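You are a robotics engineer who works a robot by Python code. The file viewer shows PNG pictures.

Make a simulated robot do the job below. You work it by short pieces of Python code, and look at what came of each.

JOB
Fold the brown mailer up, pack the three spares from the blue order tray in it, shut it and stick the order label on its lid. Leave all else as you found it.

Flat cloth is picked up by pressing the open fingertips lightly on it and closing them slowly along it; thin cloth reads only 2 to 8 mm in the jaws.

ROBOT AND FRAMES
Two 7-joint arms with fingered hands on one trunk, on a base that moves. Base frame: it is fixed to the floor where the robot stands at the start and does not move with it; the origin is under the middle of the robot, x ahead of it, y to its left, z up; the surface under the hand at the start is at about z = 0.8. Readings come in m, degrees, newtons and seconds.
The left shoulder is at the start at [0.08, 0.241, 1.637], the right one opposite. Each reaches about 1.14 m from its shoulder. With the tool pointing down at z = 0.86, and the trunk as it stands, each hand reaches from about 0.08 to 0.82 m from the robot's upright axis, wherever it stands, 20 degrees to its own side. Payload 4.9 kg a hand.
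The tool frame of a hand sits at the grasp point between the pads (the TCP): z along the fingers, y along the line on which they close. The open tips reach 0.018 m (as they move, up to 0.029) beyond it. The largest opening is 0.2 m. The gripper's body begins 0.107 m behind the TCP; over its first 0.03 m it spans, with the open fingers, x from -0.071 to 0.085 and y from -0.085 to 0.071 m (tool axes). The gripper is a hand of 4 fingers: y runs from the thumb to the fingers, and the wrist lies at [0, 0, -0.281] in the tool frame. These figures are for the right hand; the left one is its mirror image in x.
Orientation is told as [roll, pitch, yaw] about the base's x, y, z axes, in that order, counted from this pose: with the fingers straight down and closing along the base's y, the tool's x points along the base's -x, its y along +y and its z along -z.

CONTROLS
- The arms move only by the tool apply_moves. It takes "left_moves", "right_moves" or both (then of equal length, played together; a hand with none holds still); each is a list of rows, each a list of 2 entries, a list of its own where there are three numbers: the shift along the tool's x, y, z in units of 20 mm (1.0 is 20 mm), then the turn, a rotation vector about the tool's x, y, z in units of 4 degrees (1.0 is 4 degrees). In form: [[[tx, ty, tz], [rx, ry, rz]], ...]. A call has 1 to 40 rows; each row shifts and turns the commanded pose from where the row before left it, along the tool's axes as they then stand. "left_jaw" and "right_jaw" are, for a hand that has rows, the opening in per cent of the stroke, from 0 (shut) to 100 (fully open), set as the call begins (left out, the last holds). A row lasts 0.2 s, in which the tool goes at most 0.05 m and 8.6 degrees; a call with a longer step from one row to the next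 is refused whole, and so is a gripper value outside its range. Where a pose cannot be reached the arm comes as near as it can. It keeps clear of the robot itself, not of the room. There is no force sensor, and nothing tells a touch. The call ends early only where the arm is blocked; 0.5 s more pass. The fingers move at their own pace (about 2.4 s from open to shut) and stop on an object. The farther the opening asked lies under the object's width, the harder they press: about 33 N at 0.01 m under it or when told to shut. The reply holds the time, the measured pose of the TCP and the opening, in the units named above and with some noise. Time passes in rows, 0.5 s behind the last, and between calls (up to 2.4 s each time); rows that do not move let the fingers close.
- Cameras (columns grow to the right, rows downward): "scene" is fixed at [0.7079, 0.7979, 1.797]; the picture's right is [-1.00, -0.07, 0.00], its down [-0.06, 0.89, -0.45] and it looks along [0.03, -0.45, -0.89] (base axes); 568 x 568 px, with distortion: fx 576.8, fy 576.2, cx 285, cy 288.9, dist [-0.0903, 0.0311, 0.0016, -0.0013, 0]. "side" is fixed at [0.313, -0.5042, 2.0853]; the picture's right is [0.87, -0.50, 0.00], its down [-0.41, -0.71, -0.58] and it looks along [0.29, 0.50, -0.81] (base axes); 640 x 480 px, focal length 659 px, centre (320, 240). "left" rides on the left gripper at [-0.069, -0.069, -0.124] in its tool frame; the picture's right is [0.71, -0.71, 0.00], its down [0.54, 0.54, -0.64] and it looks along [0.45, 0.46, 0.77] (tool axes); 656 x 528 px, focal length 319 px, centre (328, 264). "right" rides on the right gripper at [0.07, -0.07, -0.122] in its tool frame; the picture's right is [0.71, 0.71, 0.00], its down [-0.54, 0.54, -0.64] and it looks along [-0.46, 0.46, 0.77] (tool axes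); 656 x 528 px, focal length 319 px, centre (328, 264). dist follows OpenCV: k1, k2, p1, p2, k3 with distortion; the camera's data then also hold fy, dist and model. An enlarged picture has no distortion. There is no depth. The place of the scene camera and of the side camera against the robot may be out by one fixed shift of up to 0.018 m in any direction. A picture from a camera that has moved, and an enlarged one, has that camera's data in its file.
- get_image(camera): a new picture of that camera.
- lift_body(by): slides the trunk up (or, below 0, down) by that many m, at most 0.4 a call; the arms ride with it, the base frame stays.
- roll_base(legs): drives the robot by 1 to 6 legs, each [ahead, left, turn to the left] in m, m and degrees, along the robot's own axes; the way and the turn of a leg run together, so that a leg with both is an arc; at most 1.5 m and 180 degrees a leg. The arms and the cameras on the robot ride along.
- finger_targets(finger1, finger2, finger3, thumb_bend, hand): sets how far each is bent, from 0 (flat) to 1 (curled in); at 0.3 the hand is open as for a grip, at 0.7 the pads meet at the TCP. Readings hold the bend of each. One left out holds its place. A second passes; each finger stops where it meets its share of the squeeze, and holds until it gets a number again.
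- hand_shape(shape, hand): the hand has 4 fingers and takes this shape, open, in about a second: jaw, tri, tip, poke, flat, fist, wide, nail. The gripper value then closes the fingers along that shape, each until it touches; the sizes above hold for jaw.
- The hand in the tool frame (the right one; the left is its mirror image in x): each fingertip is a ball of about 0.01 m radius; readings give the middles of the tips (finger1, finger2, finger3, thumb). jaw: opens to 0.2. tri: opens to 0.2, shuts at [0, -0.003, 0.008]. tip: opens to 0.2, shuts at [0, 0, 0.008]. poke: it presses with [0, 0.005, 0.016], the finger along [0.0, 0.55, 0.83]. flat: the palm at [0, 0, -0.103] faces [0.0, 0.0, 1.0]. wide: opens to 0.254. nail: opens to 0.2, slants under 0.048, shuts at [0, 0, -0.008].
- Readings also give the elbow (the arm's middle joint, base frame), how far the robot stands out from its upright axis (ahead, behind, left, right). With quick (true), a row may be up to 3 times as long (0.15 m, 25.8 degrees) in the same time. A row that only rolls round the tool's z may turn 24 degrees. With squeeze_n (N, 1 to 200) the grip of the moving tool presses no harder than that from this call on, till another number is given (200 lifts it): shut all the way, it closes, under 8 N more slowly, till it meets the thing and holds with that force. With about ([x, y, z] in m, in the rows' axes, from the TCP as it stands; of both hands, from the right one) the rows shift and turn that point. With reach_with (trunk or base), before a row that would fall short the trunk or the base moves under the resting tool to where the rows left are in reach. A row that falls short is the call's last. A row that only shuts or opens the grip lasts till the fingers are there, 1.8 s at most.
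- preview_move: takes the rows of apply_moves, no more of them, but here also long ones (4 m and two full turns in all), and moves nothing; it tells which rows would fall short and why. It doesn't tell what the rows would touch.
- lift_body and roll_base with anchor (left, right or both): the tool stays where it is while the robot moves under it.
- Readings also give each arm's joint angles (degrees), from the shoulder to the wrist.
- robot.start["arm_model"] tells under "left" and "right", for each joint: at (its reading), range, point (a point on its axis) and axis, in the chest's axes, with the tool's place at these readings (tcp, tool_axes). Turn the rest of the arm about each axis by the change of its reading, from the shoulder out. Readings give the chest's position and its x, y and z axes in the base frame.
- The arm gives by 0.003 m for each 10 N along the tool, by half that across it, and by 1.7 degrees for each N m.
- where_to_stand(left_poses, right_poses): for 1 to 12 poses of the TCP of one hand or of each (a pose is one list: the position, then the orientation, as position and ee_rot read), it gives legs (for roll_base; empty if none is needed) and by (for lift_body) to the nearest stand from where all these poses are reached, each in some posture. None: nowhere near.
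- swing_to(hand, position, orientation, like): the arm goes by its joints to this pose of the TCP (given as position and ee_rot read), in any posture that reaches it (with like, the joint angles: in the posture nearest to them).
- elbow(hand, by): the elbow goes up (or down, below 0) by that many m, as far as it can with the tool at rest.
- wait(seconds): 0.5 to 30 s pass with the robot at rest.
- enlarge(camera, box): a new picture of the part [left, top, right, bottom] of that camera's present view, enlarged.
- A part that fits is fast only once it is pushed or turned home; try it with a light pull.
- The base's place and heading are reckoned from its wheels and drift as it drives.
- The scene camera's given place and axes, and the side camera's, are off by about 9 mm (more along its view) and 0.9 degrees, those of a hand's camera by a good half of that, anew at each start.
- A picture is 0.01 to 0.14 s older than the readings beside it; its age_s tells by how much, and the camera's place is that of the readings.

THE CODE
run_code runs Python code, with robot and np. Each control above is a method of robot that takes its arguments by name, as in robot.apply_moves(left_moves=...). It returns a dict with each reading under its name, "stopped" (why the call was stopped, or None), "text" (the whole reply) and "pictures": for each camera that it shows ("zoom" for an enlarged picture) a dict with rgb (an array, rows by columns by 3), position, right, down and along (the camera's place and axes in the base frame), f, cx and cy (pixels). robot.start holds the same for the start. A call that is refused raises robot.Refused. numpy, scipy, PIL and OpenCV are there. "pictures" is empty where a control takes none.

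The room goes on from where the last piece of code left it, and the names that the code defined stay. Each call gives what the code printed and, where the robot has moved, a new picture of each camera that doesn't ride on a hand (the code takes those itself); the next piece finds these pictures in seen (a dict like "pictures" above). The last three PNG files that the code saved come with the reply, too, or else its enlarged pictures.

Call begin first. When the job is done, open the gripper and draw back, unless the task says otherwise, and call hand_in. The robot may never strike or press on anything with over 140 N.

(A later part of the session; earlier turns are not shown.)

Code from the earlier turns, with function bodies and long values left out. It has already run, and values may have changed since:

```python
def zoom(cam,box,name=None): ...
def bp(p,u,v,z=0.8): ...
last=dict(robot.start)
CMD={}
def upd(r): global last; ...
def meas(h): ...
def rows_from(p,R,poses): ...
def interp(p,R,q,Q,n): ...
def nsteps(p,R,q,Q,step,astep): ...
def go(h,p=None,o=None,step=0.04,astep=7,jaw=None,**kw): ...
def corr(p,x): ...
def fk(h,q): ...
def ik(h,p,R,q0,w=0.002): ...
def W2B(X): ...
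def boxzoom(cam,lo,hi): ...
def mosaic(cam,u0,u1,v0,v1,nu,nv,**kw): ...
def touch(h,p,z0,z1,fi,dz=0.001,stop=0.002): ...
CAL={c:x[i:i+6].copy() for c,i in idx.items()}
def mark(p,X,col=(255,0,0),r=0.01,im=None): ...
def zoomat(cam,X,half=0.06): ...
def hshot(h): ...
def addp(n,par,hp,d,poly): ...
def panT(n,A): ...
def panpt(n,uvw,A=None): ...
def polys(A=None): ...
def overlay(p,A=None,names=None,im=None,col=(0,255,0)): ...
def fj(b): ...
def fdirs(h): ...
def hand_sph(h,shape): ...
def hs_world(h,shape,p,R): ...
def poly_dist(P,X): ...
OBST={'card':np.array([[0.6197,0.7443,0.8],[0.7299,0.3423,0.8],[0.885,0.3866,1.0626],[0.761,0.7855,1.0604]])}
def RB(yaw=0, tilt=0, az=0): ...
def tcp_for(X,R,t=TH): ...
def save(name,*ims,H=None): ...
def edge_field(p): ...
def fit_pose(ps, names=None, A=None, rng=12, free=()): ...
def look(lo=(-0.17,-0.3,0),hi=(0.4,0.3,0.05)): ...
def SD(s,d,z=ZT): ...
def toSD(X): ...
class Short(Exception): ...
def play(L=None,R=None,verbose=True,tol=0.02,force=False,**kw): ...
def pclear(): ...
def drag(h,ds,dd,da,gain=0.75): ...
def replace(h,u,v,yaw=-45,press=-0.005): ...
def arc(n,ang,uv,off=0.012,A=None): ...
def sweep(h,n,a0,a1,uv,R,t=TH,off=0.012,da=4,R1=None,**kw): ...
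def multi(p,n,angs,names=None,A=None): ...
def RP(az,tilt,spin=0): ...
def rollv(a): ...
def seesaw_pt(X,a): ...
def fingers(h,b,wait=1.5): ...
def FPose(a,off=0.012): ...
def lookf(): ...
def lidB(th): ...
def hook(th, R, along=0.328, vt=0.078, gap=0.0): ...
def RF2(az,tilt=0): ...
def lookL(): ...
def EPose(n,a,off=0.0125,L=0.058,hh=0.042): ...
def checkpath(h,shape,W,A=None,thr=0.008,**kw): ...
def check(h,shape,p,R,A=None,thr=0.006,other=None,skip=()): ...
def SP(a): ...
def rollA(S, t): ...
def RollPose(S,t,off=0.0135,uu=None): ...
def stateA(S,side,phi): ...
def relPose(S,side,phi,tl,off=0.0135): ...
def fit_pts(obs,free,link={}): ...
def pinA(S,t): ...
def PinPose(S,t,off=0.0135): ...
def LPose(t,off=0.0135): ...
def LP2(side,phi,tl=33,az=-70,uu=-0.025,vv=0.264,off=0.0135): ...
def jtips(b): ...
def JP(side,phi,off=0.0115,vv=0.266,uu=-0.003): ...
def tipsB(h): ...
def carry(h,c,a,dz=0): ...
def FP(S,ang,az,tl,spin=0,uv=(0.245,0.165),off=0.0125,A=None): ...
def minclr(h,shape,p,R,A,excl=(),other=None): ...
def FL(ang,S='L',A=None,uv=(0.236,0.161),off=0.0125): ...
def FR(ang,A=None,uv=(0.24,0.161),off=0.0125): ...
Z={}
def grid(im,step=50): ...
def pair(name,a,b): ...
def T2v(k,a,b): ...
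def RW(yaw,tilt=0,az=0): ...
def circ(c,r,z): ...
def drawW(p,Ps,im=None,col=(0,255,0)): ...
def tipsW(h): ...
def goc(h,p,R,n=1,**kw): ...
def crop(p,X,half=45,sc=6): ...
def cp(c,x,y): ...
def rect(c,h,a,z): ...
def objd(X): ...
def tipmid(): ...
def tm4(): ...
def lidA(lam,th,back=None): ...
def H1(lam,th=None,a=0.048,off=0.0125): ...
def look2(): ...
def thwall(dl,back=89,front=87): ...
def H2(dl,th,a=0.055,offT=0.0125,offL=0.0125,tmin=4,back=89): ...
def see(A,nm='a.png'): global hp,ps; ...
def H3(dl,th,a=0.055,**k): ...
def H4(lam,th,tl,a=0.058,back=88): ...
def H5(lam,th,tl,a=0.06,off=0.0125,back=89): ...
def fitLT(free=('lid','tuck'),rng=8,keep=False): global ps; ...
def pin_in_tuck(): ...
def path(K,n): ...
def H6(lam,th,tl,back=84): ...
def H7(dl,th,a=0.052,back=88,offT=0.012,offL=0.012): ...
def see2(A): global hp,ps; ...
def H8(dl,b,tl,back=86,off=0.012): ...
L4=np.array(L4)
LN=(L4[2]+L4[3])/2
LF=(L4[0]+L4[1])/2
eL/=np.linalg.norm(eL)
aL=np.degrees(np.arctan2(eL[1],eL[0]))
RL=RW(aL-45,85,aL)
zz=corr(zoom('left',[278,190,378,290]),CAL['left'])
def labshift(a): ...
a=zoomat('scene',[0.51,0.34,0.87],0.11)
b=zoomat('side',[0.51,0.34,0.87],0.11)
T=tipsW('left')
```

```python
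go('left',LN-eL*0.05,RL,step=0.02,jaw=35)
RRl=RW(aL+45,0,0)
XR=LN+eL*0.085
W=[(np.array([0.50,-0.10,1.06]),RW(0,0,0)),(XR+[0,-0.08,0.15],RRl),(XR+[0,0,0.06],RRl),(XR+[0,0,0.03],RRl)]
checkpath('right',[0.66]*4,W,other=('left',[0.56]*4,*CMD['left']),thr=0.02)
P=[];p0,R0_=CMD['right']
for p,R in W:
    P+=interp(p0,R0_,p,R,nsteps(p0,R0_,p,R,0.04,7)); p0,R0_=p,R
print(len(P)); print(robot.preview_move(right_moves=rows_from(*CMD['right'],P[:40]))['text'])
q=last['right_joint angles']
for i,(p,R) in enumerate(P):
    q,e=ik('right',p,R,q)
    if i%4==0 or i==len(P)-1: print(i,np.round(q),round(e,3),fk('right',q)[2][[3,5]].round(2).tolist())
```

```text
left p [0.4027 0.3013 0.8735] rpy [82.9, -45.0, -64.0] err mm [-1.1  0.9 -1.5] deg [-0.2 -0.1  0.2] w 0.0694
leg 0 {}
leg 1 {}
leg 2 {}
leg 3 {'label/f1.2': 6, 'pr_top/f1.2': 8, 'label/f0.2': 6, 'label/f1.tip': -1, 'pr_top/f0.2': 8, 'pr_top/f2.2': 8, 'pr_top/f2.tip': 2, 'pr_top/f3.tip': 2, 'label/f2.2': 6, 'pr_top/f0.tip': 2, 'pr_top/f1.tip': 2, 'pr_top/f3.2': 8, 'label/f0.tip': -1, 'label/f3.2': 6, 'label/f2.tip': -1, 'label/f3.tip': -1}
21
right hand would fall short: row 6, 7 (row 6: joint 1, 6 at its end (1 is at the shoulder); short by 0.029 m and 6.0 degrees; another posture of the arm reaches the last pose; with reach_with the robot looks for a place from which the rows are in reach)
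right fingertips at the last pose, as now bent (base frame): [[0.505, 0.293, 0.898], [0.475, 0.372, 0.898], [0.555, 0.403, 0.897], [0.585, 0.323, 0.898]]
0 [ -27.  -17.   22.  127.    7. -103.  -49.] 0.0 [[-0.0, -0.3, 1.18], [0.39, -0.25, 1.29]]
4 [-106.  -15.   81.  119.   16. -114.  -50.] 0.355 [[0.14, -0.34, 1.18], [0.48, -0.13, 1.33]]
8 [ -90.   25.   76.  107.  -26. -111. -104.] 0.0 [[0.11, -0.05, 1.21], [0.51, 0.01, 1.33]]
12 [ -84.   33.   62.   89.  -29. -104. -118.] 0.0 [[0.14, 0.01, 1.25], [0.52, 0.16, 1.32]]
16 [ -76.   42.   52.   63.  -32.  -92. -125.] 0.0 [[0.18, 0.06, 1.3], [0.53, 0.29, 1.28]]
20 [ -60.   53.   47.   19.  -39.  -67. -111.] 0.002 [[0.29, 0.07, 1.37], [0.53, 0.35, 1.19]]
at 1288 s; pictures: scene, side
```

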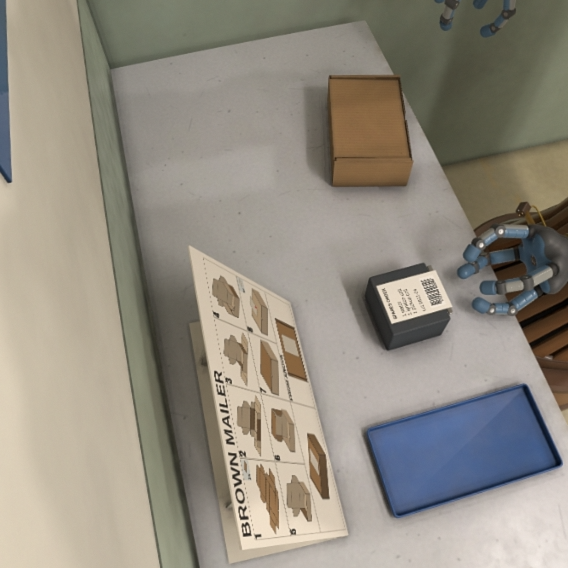

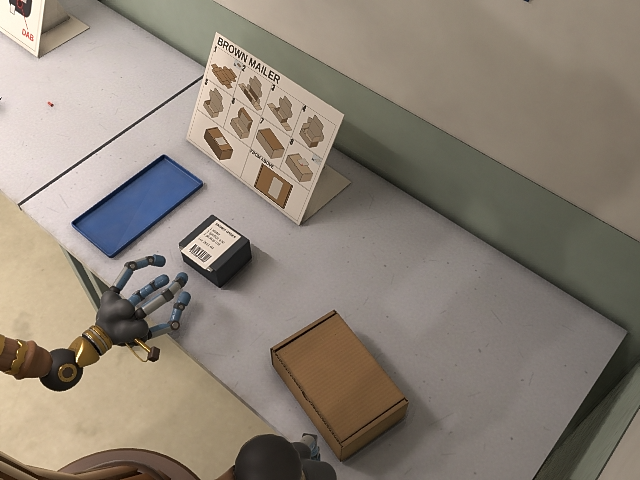

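```python
def tryp(h,W):
    P=[];p0,R0_=CMD[h]
    for p,R in W:
        P+=interp(p0,R0_,p,R,nsteps(p0,R0_,p,R,0.04,7)); p0,R0_=p,R
    print(len(P),robot.preview_move(**{h+'_moves':rows_from(*CMD[h],P[:40])})['text'])
    q=last[h+'_joint angles']
    for i,(p,R) in enumerate(P):
        q,e=ik(h,p,R,q)
        if i%5==0 or i==len(P)-1: print(i,np.round(q),round(e,3),fk(h,q)[2][[3,5]].round(2).tolist())
XR=LN+eL*0.08
for yaw in (45,-45):
    RRl=RW(aL+yaw,25,aL+90)
    W=[(np.array([0.54,-0.08,1.0]),RW((aL+yaw-40)/2,20,60)),(XR+[0,-0.08,0.11],RRl),(XR+[0,0,0.06],RRl),(XR+[0,0,0.03],RRl)]
    checkpath('right',[0.66]*4,W[:3],other=('left',[0.56]*4,*CMD['left']),thr=0.02)
    tryp('right',W)
```

```text
leg 0 {}
leg 1 {}
leg 2 {}
21 every row is in reach
right fingertips at the last pose, as now bent (base frame): [[0.498, 0.299, 0.881], [0.471, 0.37, 0.917], [0.55, 0.401, 0.916], [0.578, 0.329, 0.881]]
0 [-26. -19.  22. 127.   9. -98. -49.] 0.0 [[-0.02, -0.31, 1.18], [0.38, -0.26, 1.28]]
5 [-33.  -8.  22. 117.  14. -95. -76.] 0.0 [[0.06, -0.27, 1.17], [0.45, -0.19, 1.27]]
10 [-39.   3.  17. 104.  17. -95. -96.] 0.0 [[0.13, -0.21, 1.17], [0.51, -0.07, 1.26]]
15 [ -44.   20.   10.   81.   20.  -92. -113.] 0.0 [[0.22, -0.12, 1.21], [0.56, 0.12, 1.24]]
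20 [ -48.   35.    8.   45.   20.  -72. -120.] 0.0 [[0.27, -0.03, 1.27], [0.57, 0.24, 1.16]]
leg 0 {}
leg 1 {}
leg 2 {}
19 every row is in reach
right fingertips at the last pose, as now bent (base frame): [[0.471, 0.371, 0.917], [0.55, 0.401, 0.917], [0.578, 0.329, 0.88], [0.498, 0.299, 0.881]]
0 [-25. -18.  21. 126.   9. -99. -44.] 0.0 [[-0.01, -0.3, 1.18], [0.39, -0.26, 1.28]]
5 [-28.  -3.  17. 112.  16. -95. -43.] 0.0 [[0.1, -0.24, 1.17], [0.49, -0.16, 1.26]]
10 [-37.  10.  10.  96.  17. -96. -31.] 0.0 [[0.17, -0.18, 1.18], [0.53, 0.01, 1.25]]
15 [-45.  26.   6.  68.  21. -86. -27.] 0.0 [[0.25, -0.08, 1.23], [0.57, 0.18, 1.22]]
18 [-47.  35.   6.  45.  21. -72. -29.] 0.0 [[0.27, -0.04, 1.27], [0.57, 0.24, 1.16]]
at 1288 s; pictures: scene, side
```

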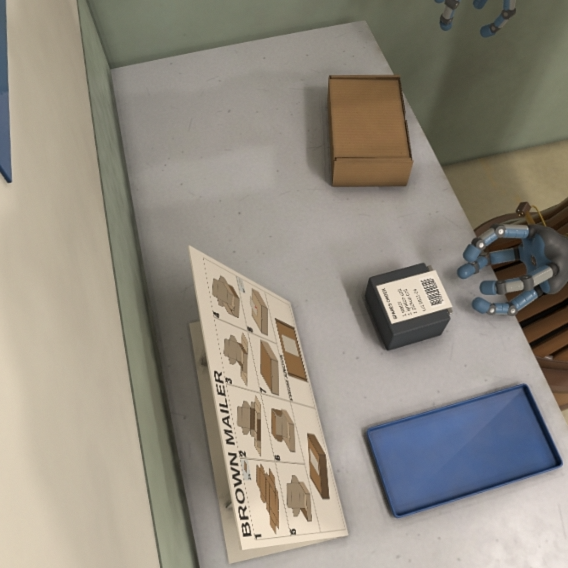

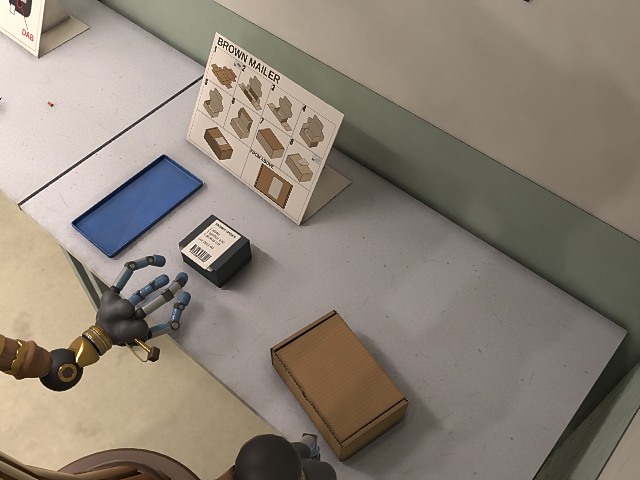

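```python
play(R=[CMD['right']]*2,right_jaw=6,squeeze_n=20); upd(robot.wait(seconds=1))
for p,R in W[:3]: go('right',p,R)
print(tipsW('right'))
nL=np.array([-eL[1],eL[0],0])
def lab(X): X=np.atleast_2d(X)-LN; return np.c_[X@eL,X@nL,X[:,2]].round(4)
def lowtips():
    T=tipsW('right'); i=np.argsort(T[:,2])[:2]; return T[i].mean(0)
d=(LN+eL*0.08+[0,0,0.030])-lowtips()
go('right',CMD['right'][0]+d,RRl,step=0.01); print(lab(tipsW('right')),last['right_fingertips'])
def lview(name='a.png',box=[248,40,408,280]):
    zz=corr(zoom('left',box),CAL['left']); r=hshot('right')
    save(name,np.rot90(zz['rgb'],-1),r['rgb'],H=640); return zz,r
zz,r=lview()
```

```text
right p [ 0.4217 -0.2708  0.9994] rpy [7.1, -7.1, -40.4] err mm [ 1.7 -0.8 -0.6] deg [-0. -0.  0.] w 0.0117
right p [ 0.5426 -0.079   1.0027] rpy [19.6, 0.7, -31.9] err mm [2.6 1.  2.7] deg [-0.3  0.2  0.1] w 0.0117
right p [0.5276 0.2651 0.9873] rpy [18.2, 17.5, -21.6] err mm [ 2.3 -1.4  2.2] deg [-0.   0.1 -0.2] w 0.0117
right p [0.5255 0.3473 0.939 ] rpy [17.8, 17.5, -21.5] err mm [0.2 0.8 3.9] deg [-0.4  0.3  0.1] w 0.0117
[[0.5112 0.3562 0.9364]
 [0.5308 0.3641 0.9365]
 [0.5393 0.3445 0.9264]
 [0.5173 0.3371 0.927 ]]
right p [0.5233 0.3513 0.9167] rpy [18.1, 17.4, -21.6] err mm [ 0.9 -0.9  3.3] deg [-0.1  0.1 -0.1] w 0.0117
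[[ 0.0697  0.0185  0.0391]
 [ 0.0908  0.019   0.0393]
 [ 0.0917 -0.0023  0.0291]
 [ 0.0685 -0.0014  0.0296]] [[0.015, 0.0006, 0.008], [0.0004, 0.0159, 0.008], [-0.017, -0.0001, 0.0082], [0.0001, -0.0158, 0.0082]]
at 1299 s; pictures: scene, side, a.png
```

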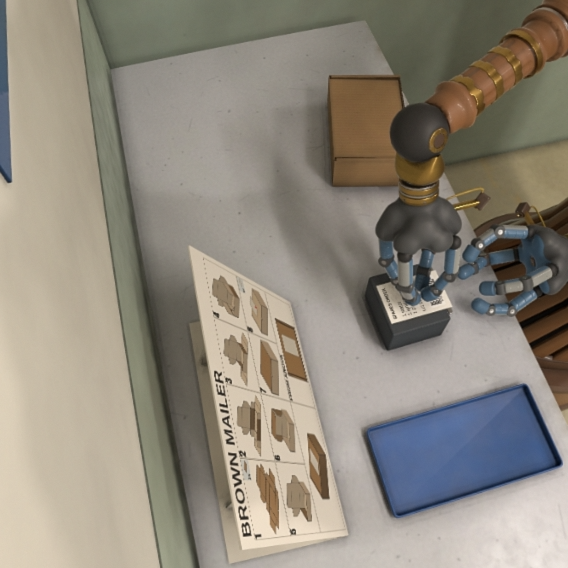

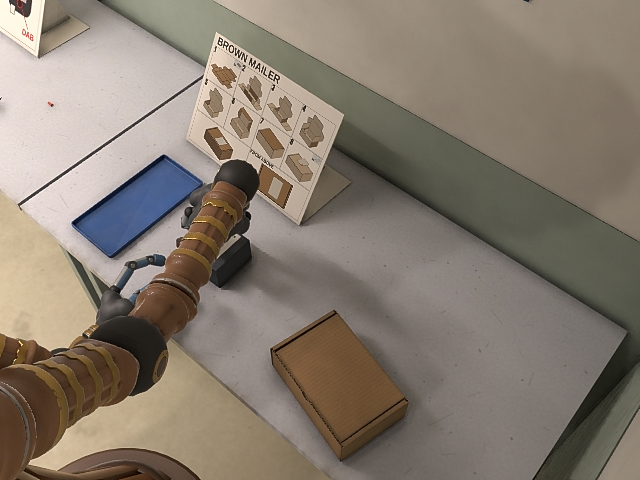

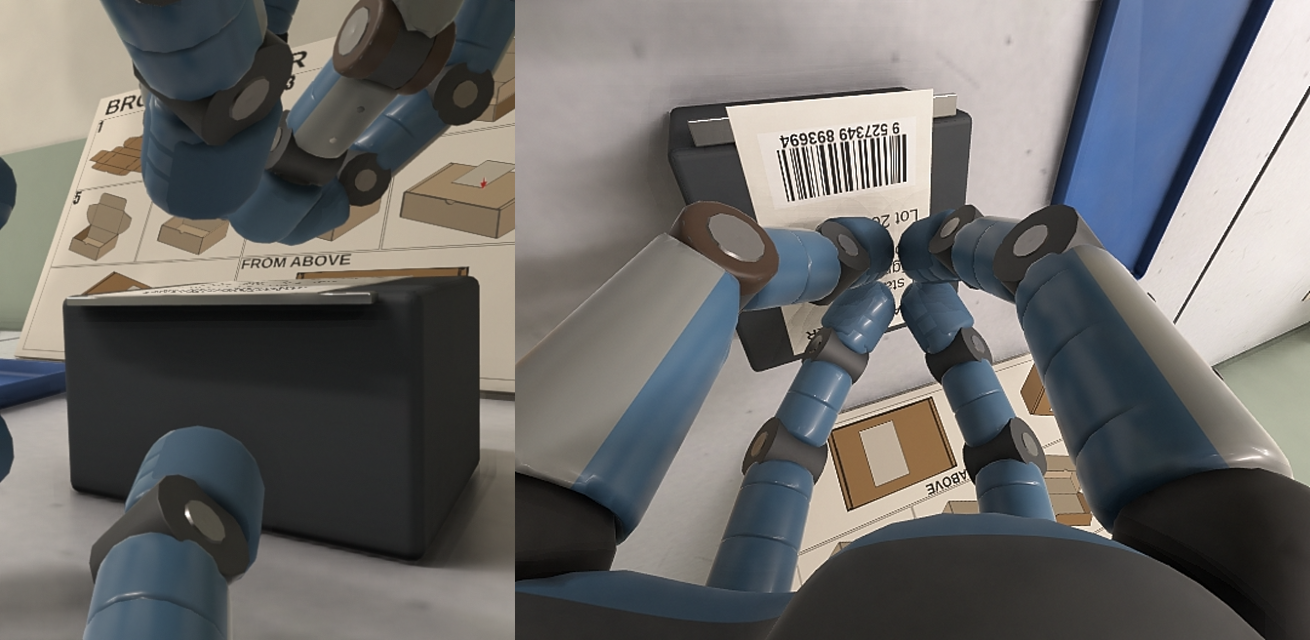

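```python
ims=[]
for k in range(8):
    go('right',CMD['right'][0]-[0,0,0.002],RRl,verbose=False)
    T=lab(tipsW('right')); F=np.array(last['right_fingertips'])
    print(k,'cmd z %.4f'%CMD['right'][0][2],'err',np.round((meas('right')[0]-CMD['right'][0])*1000,1),'tips h',T[2:,2],F[2].round(4),F[3].round(4))
    if k in (3,5,7): ims.append(np.rot90(zoom('left',[288,90,348,200])['rgb'],-1))
    if T[2:,2].mean()>(CMD['right'][0][2]+0.0033-0.875-0.0125)+0.003: print('stalled'); break
save('a.png',*ims,H=400)
```

```text
0 cmd z 0.9114 err [1.8 1.  2.9] tips h [0.0267 0.0272] [-0.017  -0.0001  0.0082] [ 0.0001 -0.0158  0.0082]
1 cmd z 0.9094 err [0.2 1.3 3.4] tips h [0.0252 0.0257] [-0.017  -0.0001  0.0082] [ 0.0001 -0.0158  0.0082]
2 cmd z 0.9074 err [-0.4 -0.4  2.2] tips h [0.022  0.0225] [-0.017  -0.0001  0.0082] [ 0.0001 -0.0158  0.0082]
3 cmd z 0.9054 err [ 0.3 -1.2  1.5] tips h [0.0193 0.0198] [-0.017  -0.0001  0.0082] [ 0.0001 -0.0158  0.0082]
4 cmd z 0.9034 err [1.1 0.8 1.9] tips h [0.0177 0.0182] [-0.017  -0.0001  0.0082] [ 0.0001 -0.0158  0.0082]
5 cmd z 0.9014 err [ 0.1 -1.9  0.3] tips h [0.0141 0.0146] [-0.017  -0.0001  0.0082] [ 0.0001 -0.0158  0.0082]
6 cmd z 0.8994 err [ 0.2 -1.4  1.7] tips h [0.0135 0.014 ] [-0.017  -0.0001  0.0082] [ 0.0001 -0.0158  0.0082]
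7 cmd z 0.8974 err [ 1.7 -0.4  2.5] tips h [0.0123 0.0134] [-0.017  -0.0001  0.0082] [-0.0002 -0.0155  0.0076]
at 1303 s; pictures: scene, side, a.png
```

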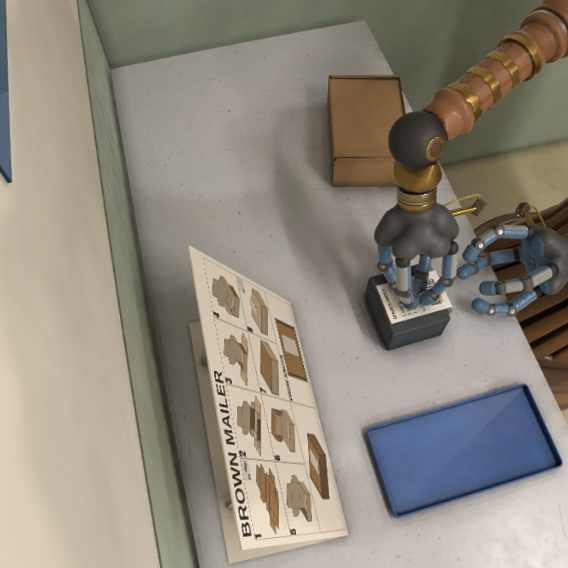

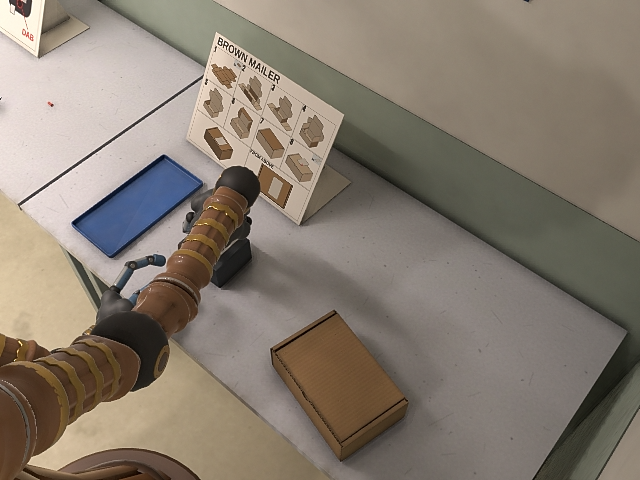

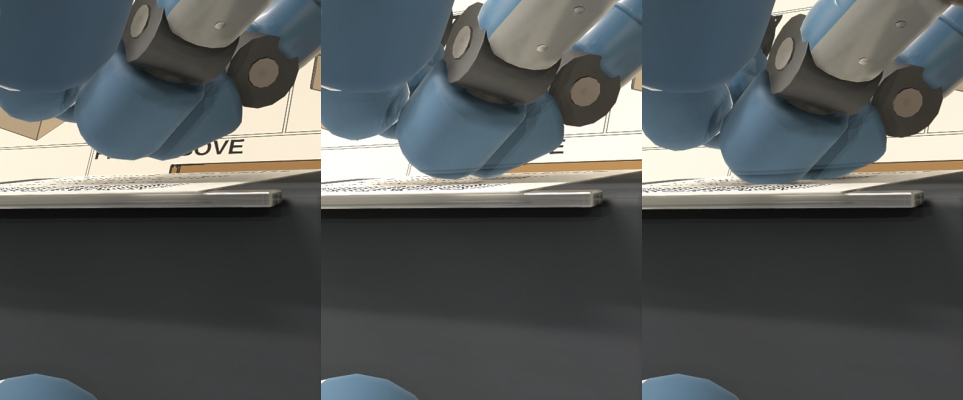

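```python
go('right',CMD['right'][0]-[0,0,0.0012],RRl,verbose=False); print(last['right_fingertips'])
go('right',CMD['right'][0]-eL*0.012,RRl,step=0.003); print(last['right_fingertips'],lab(tipsW('right')))
a=zoomat('scene',[0.51,0.34,0.87],0.11); r=hshot('right')
save('a.png',drawW(a,[L4,OBST['pr_top']]),drawW(r,[L4,OBST['pr_top']]),H=700)
```

```text
[[0.015, 0.0006, 0.008], [0.0004, 0.0159, 0.008], [-0.017, -0.0001, 0.0082], [0.0002, -0.0143, 0.0076]]
right p [0.5113 0.3486 0.8977] rpy [18.1, 17.3, -21.6] err mm [0.2 0.6 1.5] deg [-0.2 -0.  -0.1] w 0.0122
[[0.015, 0.0006, 0.008], [0.0004, 0.0159, 0.008], [-0.017, -0.0001, 0.0082], [0.0003, -0.0155, 0.0078]] [[ 0.0575  0.0203  0.0201]
 [ 0.0786  0.0207  0.0203]
 [ 0.0795 -0.0006  0.0102]
 [ 0.0564  0.0005  0.0111]]
at 1305 s; pictures: scene, side, a.png
```

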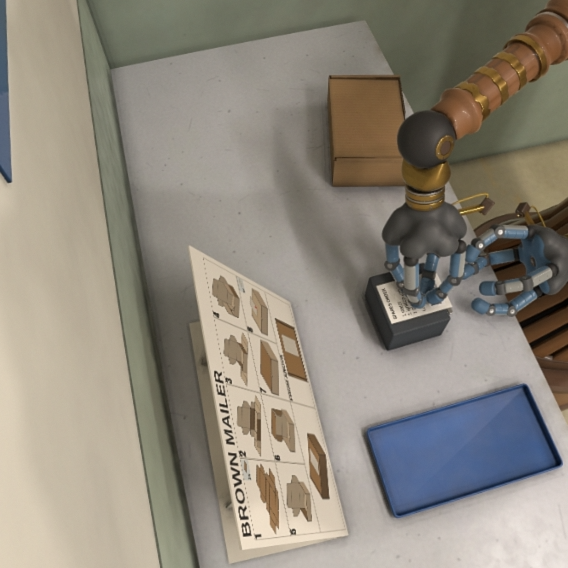

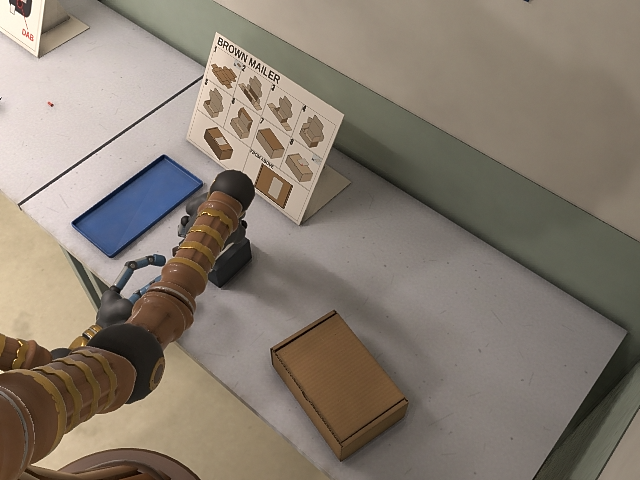

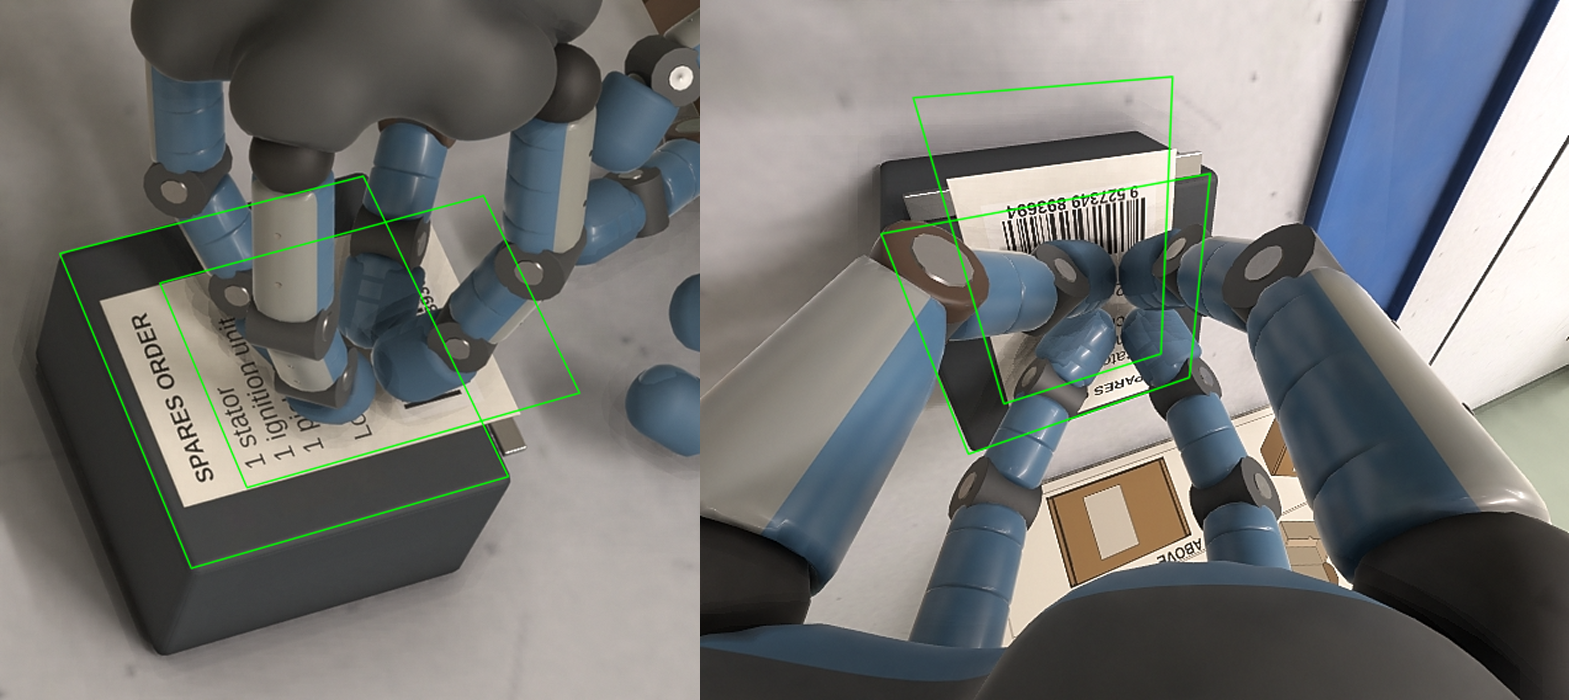

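```python
p0=CMD['right'][0].copy()
go('right',p0+[0,0,0.008],RRl,verbose=False); go('right',p0+[0,0,0.008]+eL*0.022,RRl,verbose=False); go('right',p0+[0,0,0.003]+eL*0.022,RRl,verbose=False,step=0.003)
def rep():
    T=lab(tipsW('right')); F=np.array(last['right_fingertips'])
    print('cmd z %.4f'%CMD['right'][0][2],'err',np.round((meas('right')[0]-CMD['right'][0])*1000,1),'tips s',T[2:,0],'h',T[2:,2],F[2].round(4),F[3].round(4))
rep()
for k in range(4):
    go('right',CMD['right'][0]-[0,0,0.0015],RRl,verbose=False); rep()
for k in range(2):
    go('right',CMD['right'][0]-eL*0.004,RRl,verbose=False,step=0.002); rep()
a=zoomat('scene',[0.51,0.34,0.87],0.11); r=hshot('right')
save('a.png',drawW(a,[L4,OBST['pr_top']]),drawW(r,[L4,OBST['pr_top']]),H=700)
```

```text
cmd z 0.8992 err [1.1 2.9 3.3] tips s [0.1032 0.08  ] h [0.0149 0.0149] [-0.017  -0.0001  0.0082] [-0.0002 -0.0161  0.0086]
cmd z 0.8977 err [0.6 2.  2.4] tips s [0.1024 0.0793] h [0.0126 0.0124] [-0.017  -0.0001  0.0082] [-0.0002 -0.0161  0.0086]
cmd z 0.8962 err [1.4 1.  4. ] tips s [0.1028 0.0804] h [0.0126 0.0136] [-0.017  -0.0001  0.0082] [-0.0004 -0.0152  0.0077]
cmd z 0.8947 err [1.5 1.  5.2] tips s [0.1021 0.0811] h [0.013  0.0141] [-0.0153  0.0004  0.0082] [-0.0002 -0.0142  0.0072]
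cmd z 0.8932 err [0.9 1.  4.5] tips s [0.1009 0.0805] h [0.0115 0.0119] [-0.015  -0.0002  0.0073] [-0.0002 -0.0142  0.0072]
cmd z 0.8932 err [2.3 0.6 5.4] tips s [0.099  0.0786] h [0.0125 0.012 ] [-0.0147  0.0013  0.0079] [-0.001  -0.0138  0.0079]
cmd z 0.8932 err [3.5 0.5 6.6] tips s [0.0965 0.0739] h [0.0129 0.0131] [-0.0164  0.0003  0.0078] [-0.0001 -0.0154  0.0078]
at 1311 s; pictures: scene, side, a.png
```

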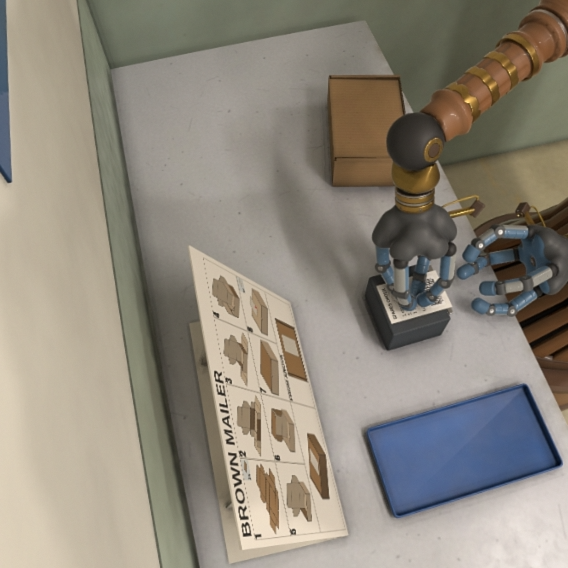

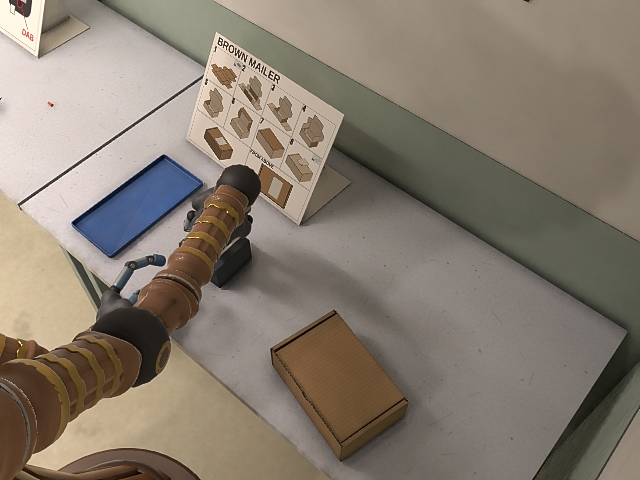

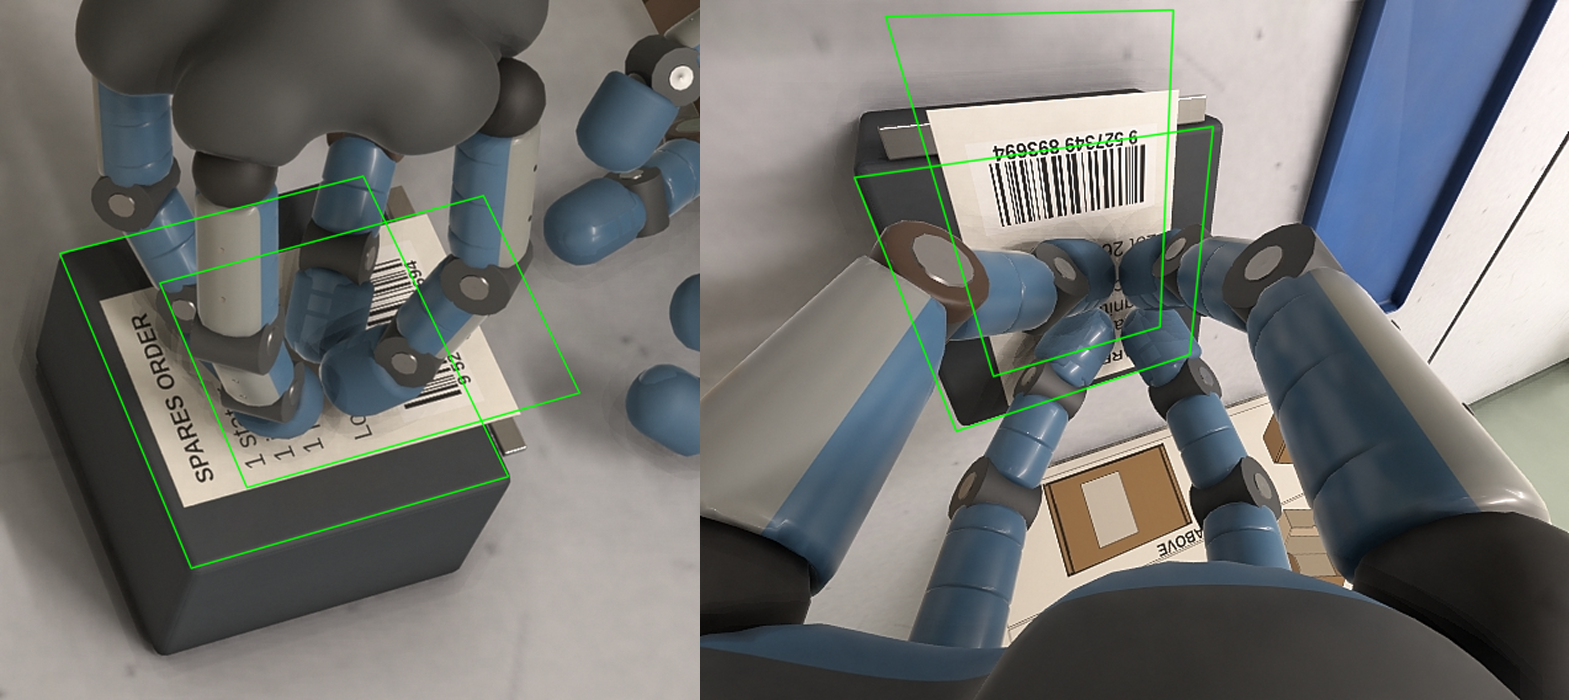

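```python
p0=CMD['right'][0].copy()
go('right',p0+[0,0,0.025],RRl,verbose=False,step=0.008); rep()
d=0.027-lab(tipsW('right'))[3,0]
tgt=CMD['right'][0]+eL*d
print(check('right',[0.675]*4,tgt-[0,0,0.02],RRl,thr=0.03,other=('left',[0.56]*4,*CMD['left'])))
go('left',LN-eL*0.075,RL,step=0.02)
print(check('right',[0.675]*4,tgt-[0,0,0.02],RRl,thr=0.03,other=('left',[0.56]*4,*CMD['left'])))
go('right',tgt,RRl,step=0.015,verbose=False); rep()
F0=np.array(last['right_fingertips'])
for k in range(10):
    go('right',CMD['right'][0]-[0,0,0.002],RRl,verbose=False); rep()
    if np.abs(np.array(last['right_fingertips'])-F0).max()>0.0007: break
zz,r=lview(box=[268,40,388,240])
```

```text
cmd z 0.9182 err [-0.3 -1.2  1.8] tips s [0.0923 0.0688] h [0.0331 0.0325] [-0.0164  0.0003  0.0078] [ 0.0001 -0.0165  0.0084]
pr_top/f0.2:10 pr_top/f0.tip:1 pr_top/f1.2:8 pr_top/f1.tip:0 pr_top/f2.1:10 pr_top/f2.2:-5 pr_top/f2.tip:-9 pr_top/f3.1:17 pr_top/f3.2:-3 pr_top/f3.tip:-8 pr0/f2.1:20 pr0/f2.2:21 pr0/f3.1:26 pr0/f3.2:25 pr2/f0.2:25 pr2/f0.tip:21 pr2/f1.2:24 pr2/f1.tip:21 pr3/f0.2:10 pr3/f0.tip:1 pr3/f1.2:16 pr3/f1.tip:7 pr3/f2.1:25 pr3/f2.2:5 pr3/f2.tip:-0 pr3/f3.1:17 pr3/f3.2:-3 pr3/f3.tip:-8 label/f0.2:6 label/f0.tip:-2 label/f1.2:6 label/f1.tip:-2 label/f2.1:8 label/f2.2:-8 label/f2.tip:-12 label/f3.1:8 label/f3.2:-8 label/f3.tip:-12 hand/f0.1:24 hand/f0.2:24 hand/f3.0:21 hand/f3.1:13 hand/f3.2:22
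left p [0.3812 0.2909 0.8731] rpy [82.9, -45.0, -64.0] err mm [ 0.8 -0.7 -1.9] deg [-0.2 -0.1  0.2] w 0.0694
pr_top/f0.2:10 pr_top/f0.tip:1 pr_top/f1.2:8 pr_top/f1.tip:0 pr_top/f2.1:10 pr_top/f2.2:-5 pr_top/f2.tip:-9 pr_top/f3.1:17 pr_top/f3.2:-3 pr_top/f3.tip:-8 pr0/f2.1:20 pr0/f2.2:21 pr0/f3.1:26 pr0/f3.2:25 pr2/f0.2:25 pr2/f0.tip:21 pr2/f1.2:24 pr2/f1.tip:21 pr3/f0.2:10 pr3/f0.tip:1 pr3/f1.2:16 pr3/f1.tip:7 pr3/f2.1:25 pr3/f2.2:5 pr3/f2.tip:-0 pr3/f3.1:17 pr3/f3.2:-3 pr3/f3.tip:-8 label/f0.2:6 label/f0.tip:-2 label/f1.2:6 label/f1.tip:-2 label/f2.1:8 label/f2.2:-8 label/f2.tip:-12 label/f3.1:8 label/f3.2:-8 label/f3.tip:-12
cmd z 0.9182 err [ 2.3 -1.7  2.9] tips s [0.0527 0.0292] h [0.0342 0.0336] [-0.0164  0.0003  0.0078] [ 0.0001 -0.0165  0.0084]
cmd z 0.9162 err [ 0.6 -1.5  3.9] tips s [0.0512 0.0277] h [0.0332 0.0326] [-0.0164  0.0003  0.0078] [ 0.0001 -0.0165  0.0084]
cmd z 0.9142 err [1.2 0.1 2.5] tips s [0.0523 0.0288] h [0.0298 0.0292] [-0.0164  0.0003  0.0078] [ 0.0001 -0.0165  0.0084]
cmd z 0.9122 err [1.1 1.2 3.3] tips s [0.0526 0.0291] h [0.0286 0.028 ] [-0.0164  0.0003  0.0078] [ 0.0001 -0.0165  0.0084]
cmd z 0.9102 err [ 0.6 -0.6  3.8] tips s [0.0515 0.028 ] h [0.0271 0.0265] [-0.0164  0.0003  0.0078] [ 0.0001 -0.0165  0.0084]
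cmd z 0.9082 err [0.8 0.9 2.2] tips s [0.0522 0.0287] h [0.0235 0.0229] [-0.0164  0.0003  0.0078] [ 0.0001 -0.0165  0.0084]
cmd z 0.9062 err [ 0.4 -0.   3.3] tips s [0.0516 0.0279] h [0.0226 0.022 ] [-0.0164  0.0003  0.0078] [ 0.0001 -0.0165  0.0084]
cmd z 0.9042 err [0.7 0.8 2.8] tips s [0.0521 0.0286] h [0.0201 0.0195] [-0.0164  0.0003  0.0078] [ 0.0001 -0.0165  0.0084]
cmd z 0.9022 err [1.1 1.  1.9] tips s [0.0526 0.029 ] h [0.0172 0.0166] [-0.0164  0.0003  0.0078] [ 0.0001 -0.0165  0.0084]
cmd z 0.9002 err [0.6 0.8 1.3] tips s [0.052  0.0285] h [0.0146 0.014 ] [-0.0164  0.0003  0.0078] [ 0.0001 -0.0165  0.0084]
cmd z 0.8982 err [-0.   0.1  1.8] tips s [0.0512 0.0277] h [0.0131 0.0125] [-0.0164  0.0003  0.0078] [ 0.0001 -0.0165  0.0084]
at 1320 s; pictures: scene, side, a.png
```

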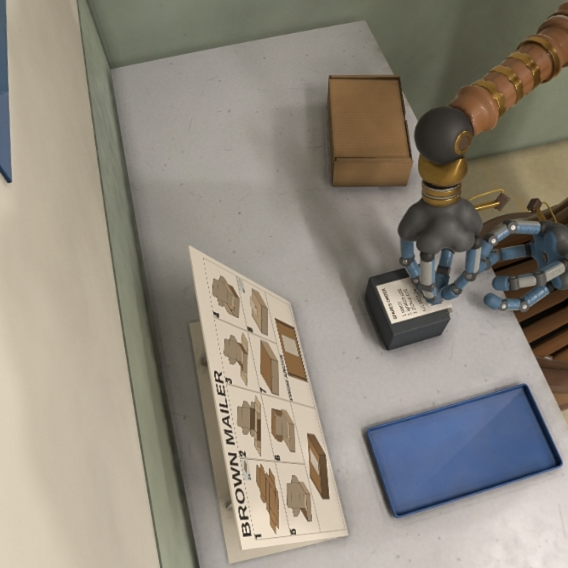

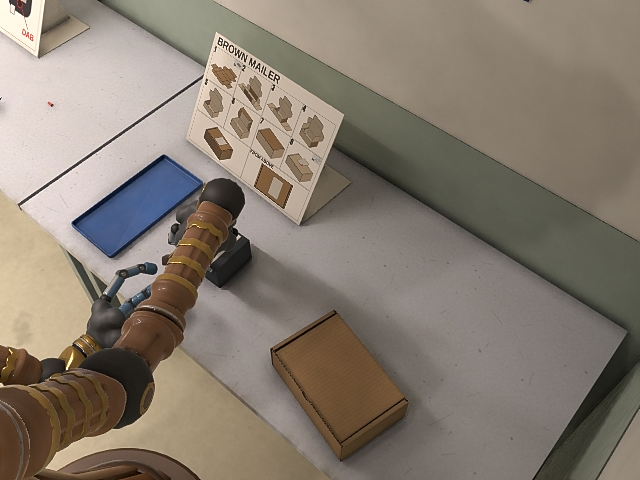

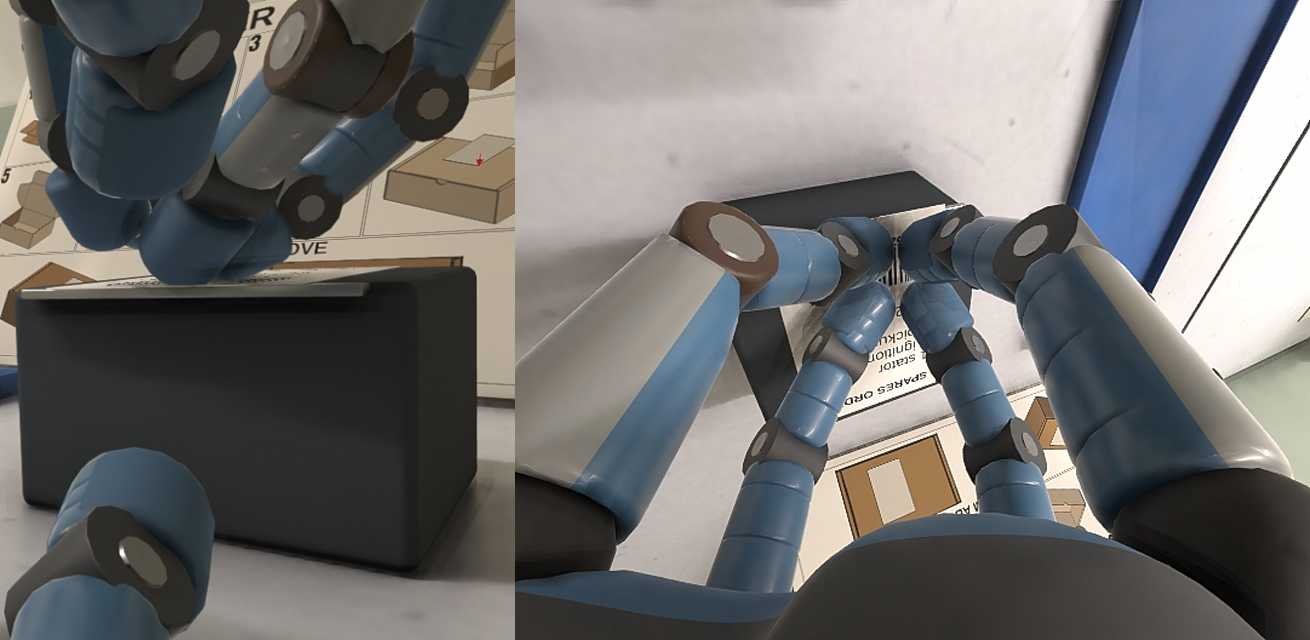

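```python
go('right',CMD['right'][0]+[0,0,0.02],RRl,verbose=False,step=0.008)
RR2=RW(aL-45,27,aL+60)
F=np.array(last['right_fingertips'])
def tcpR(s,n,h,R=RR2,i=3): return LN+eL*s+nL*n+np.array([0,0,h])-R@F[i]
go('right',tcpR(0.1435,0,0.028),RR2,step=0.025); print(lab(tipsW('right')))
def rep():
    T=lab(tipsW('right')); F=np.array(last['right_fingertips'])
    print('cmd z %.4f'%CMD['right'][0][2],'err',np.round((meas('right')[0]-CMD['right'][0])*1000,1),'thumb',T[3],F[3].round(4))
go('right',tcpR(0.1435,0,0.014),RR2,step=0.005,verbose=False); rep()
a=zoomat('scene',LN+eL*0.12,0.06); r=corr(zoom('right',[228,150,428,350]),CAL['right'])
L5=L4+eL*0.0208
save('a.png',drawW(a,[L5]),drawW(r,[L5]),H=700)
```

```text
right p [0.5894 0.3794 0.9188] rpy [26.0, 6.8, -22.7] err mm [-1.3  0.8  1. ] deg [-0.2  0.1 -0. ] w 0.0118
[[0.143  0.0218 0.0387]
 [0.1635 0.0212 0.0436]
 [0.1653 0.     0.035 ]
 [0.1426 0.0012 0.0291]]
cmd z 0.9038 err [ 1.  -1.9  2.4] thumb [ 0.1437 -0.0022  0.0165] [ 0.0001 -0.0165  0.0084]
at 1324 s; pictures: scene, side, a.png
```

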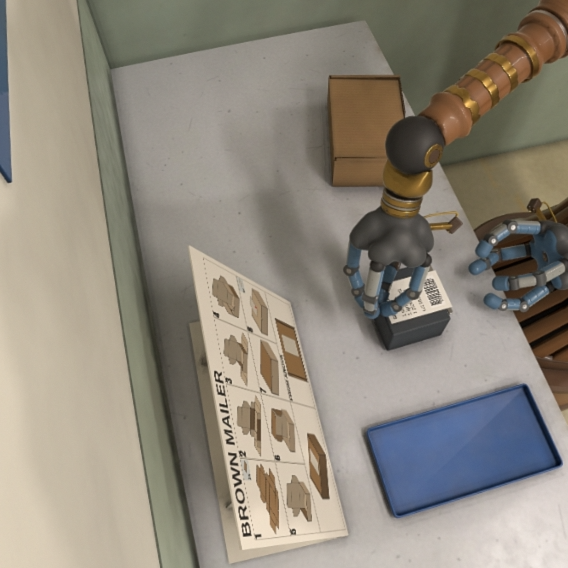

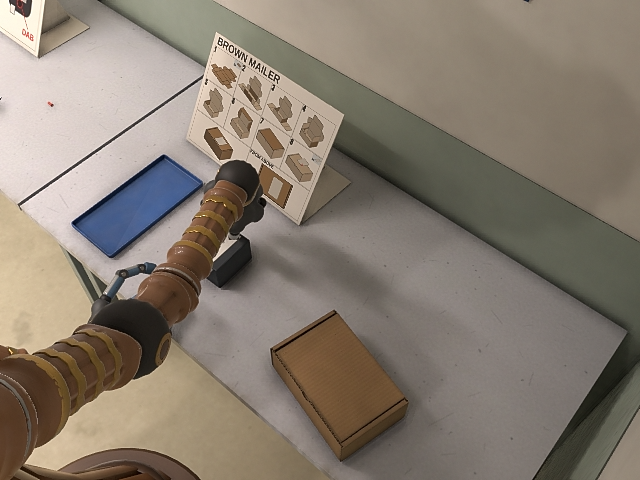

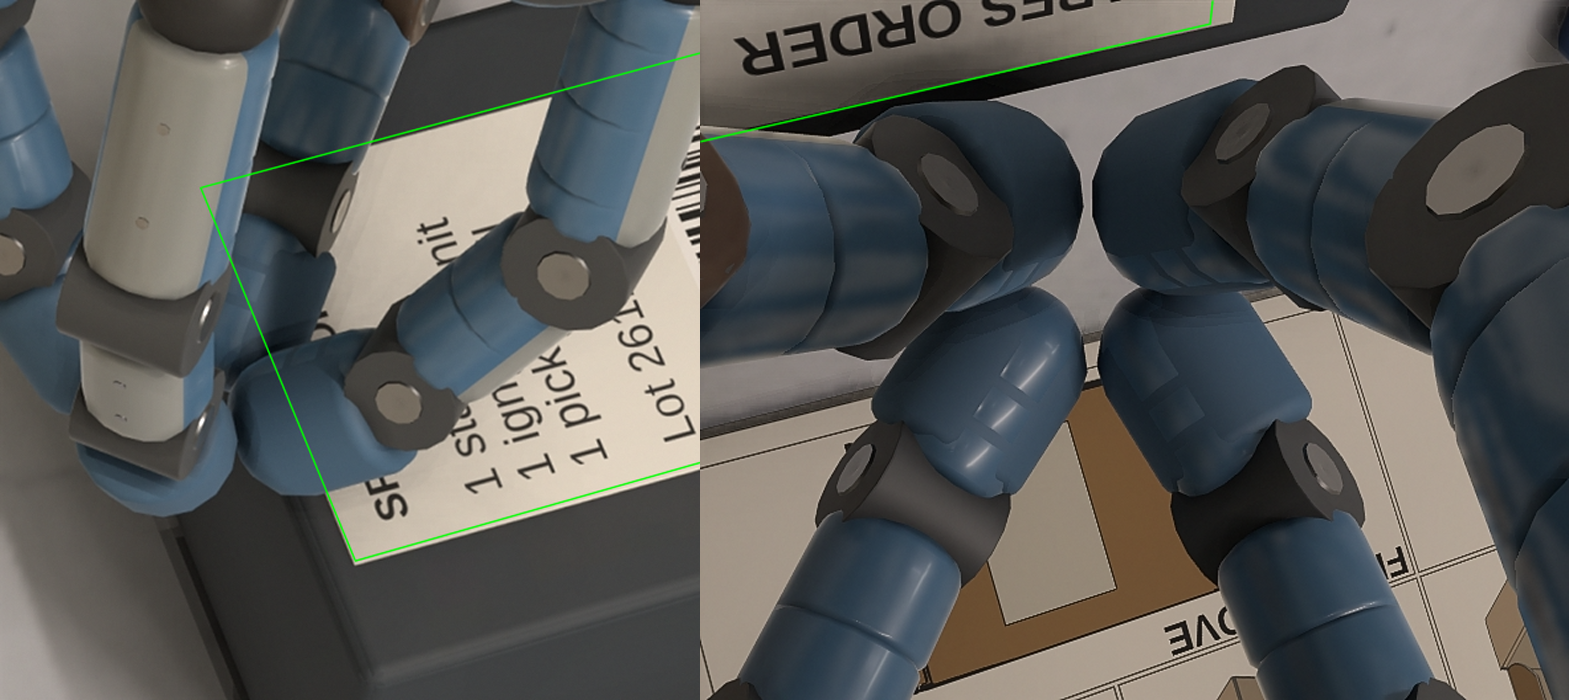

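```python
F0=np.array(last['right_fingertips'])
for k in range(7):
    go('right',CMD['right'][0]-[0,0,0.0015],RR2,verbose=False); rep()
    if np.abs(np.array(last['right_fingertips'])-F0).max()>0.0008: break
for k in range(5):
    go('right',CMD['right'][0]-eL*0.003,RR2,verbose=False); rep()
a=zoomat('scene',[0.51,0.34,0.87],0.11); r=hshot('right')
save('a.png',drawW(a,[L5,OBST['pr_top']]),drawW(r,[L5,OBST['pr_top']]),H=700)
```

```text
cmd z 0.9023 err [-0.5  0.3  3.9] thumb [0.1431 0.0004 0.0165] [ 0.0001 -0.0165  0.0084]
cmd z 0.9008 err [ 0.4 -1.5  3.4] thumb [ 0.1433 -0.0016  0.0145] [ 0.0001 -0.0165  0.0084]
cmd z 0.8993 err [0.4 1.7 1.1] thumb [0.1445 0.0014 0.0107] [ 0.0001 -0.0165  0.0084]
cmd z 0.8978 err [-1.9  1.1  1.9] thumb [0.1421 0.0017 0.01  ] [ 0.0001 -0.0165  0.0084]
cmd z 0.8963 err [0.3 1.2 1.7] thumb [0.1442 0.001  0.0083] [ 0.0001 -0.0165  0.0084]
cmd z 0.8948 err [ 0.2 -0.9  1.7] thumb [0.1447 0.0008 0.0081] [ 0.0005 -0.014   0.0082]
cmd z 0.8948 err [ 1.7 -0.8  1.7] thumb [0.1438 0.0008 0.0097] [ 0.0005 -0.0126  0.0071]
cmd z 0.8948 err [-2.2 -1.4  3.4] thumb [ 0.1354 -0.      0.0105] [ 0.0004 -0.015   0.0069]
cmd z 0.8948 err [1.8 1.  4.5] thumb [0.1378 0.0006 0.0105] [-0.0005 -0.0151  0.008 ]
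cmd z 0.8948 err [ 0.9 -0.6  3.7] thumb [ 0.1329 -0.0006  0.0108] [ 0.     -0.015   0.0069]
cmd z 0.8948 err [0.8 0.1 5.3] thumb [0.1308 0.0005 0.0122] [-0.0002 -0.0143  0.0074]
at 1330 s; pictures: scene, side, a.png
```

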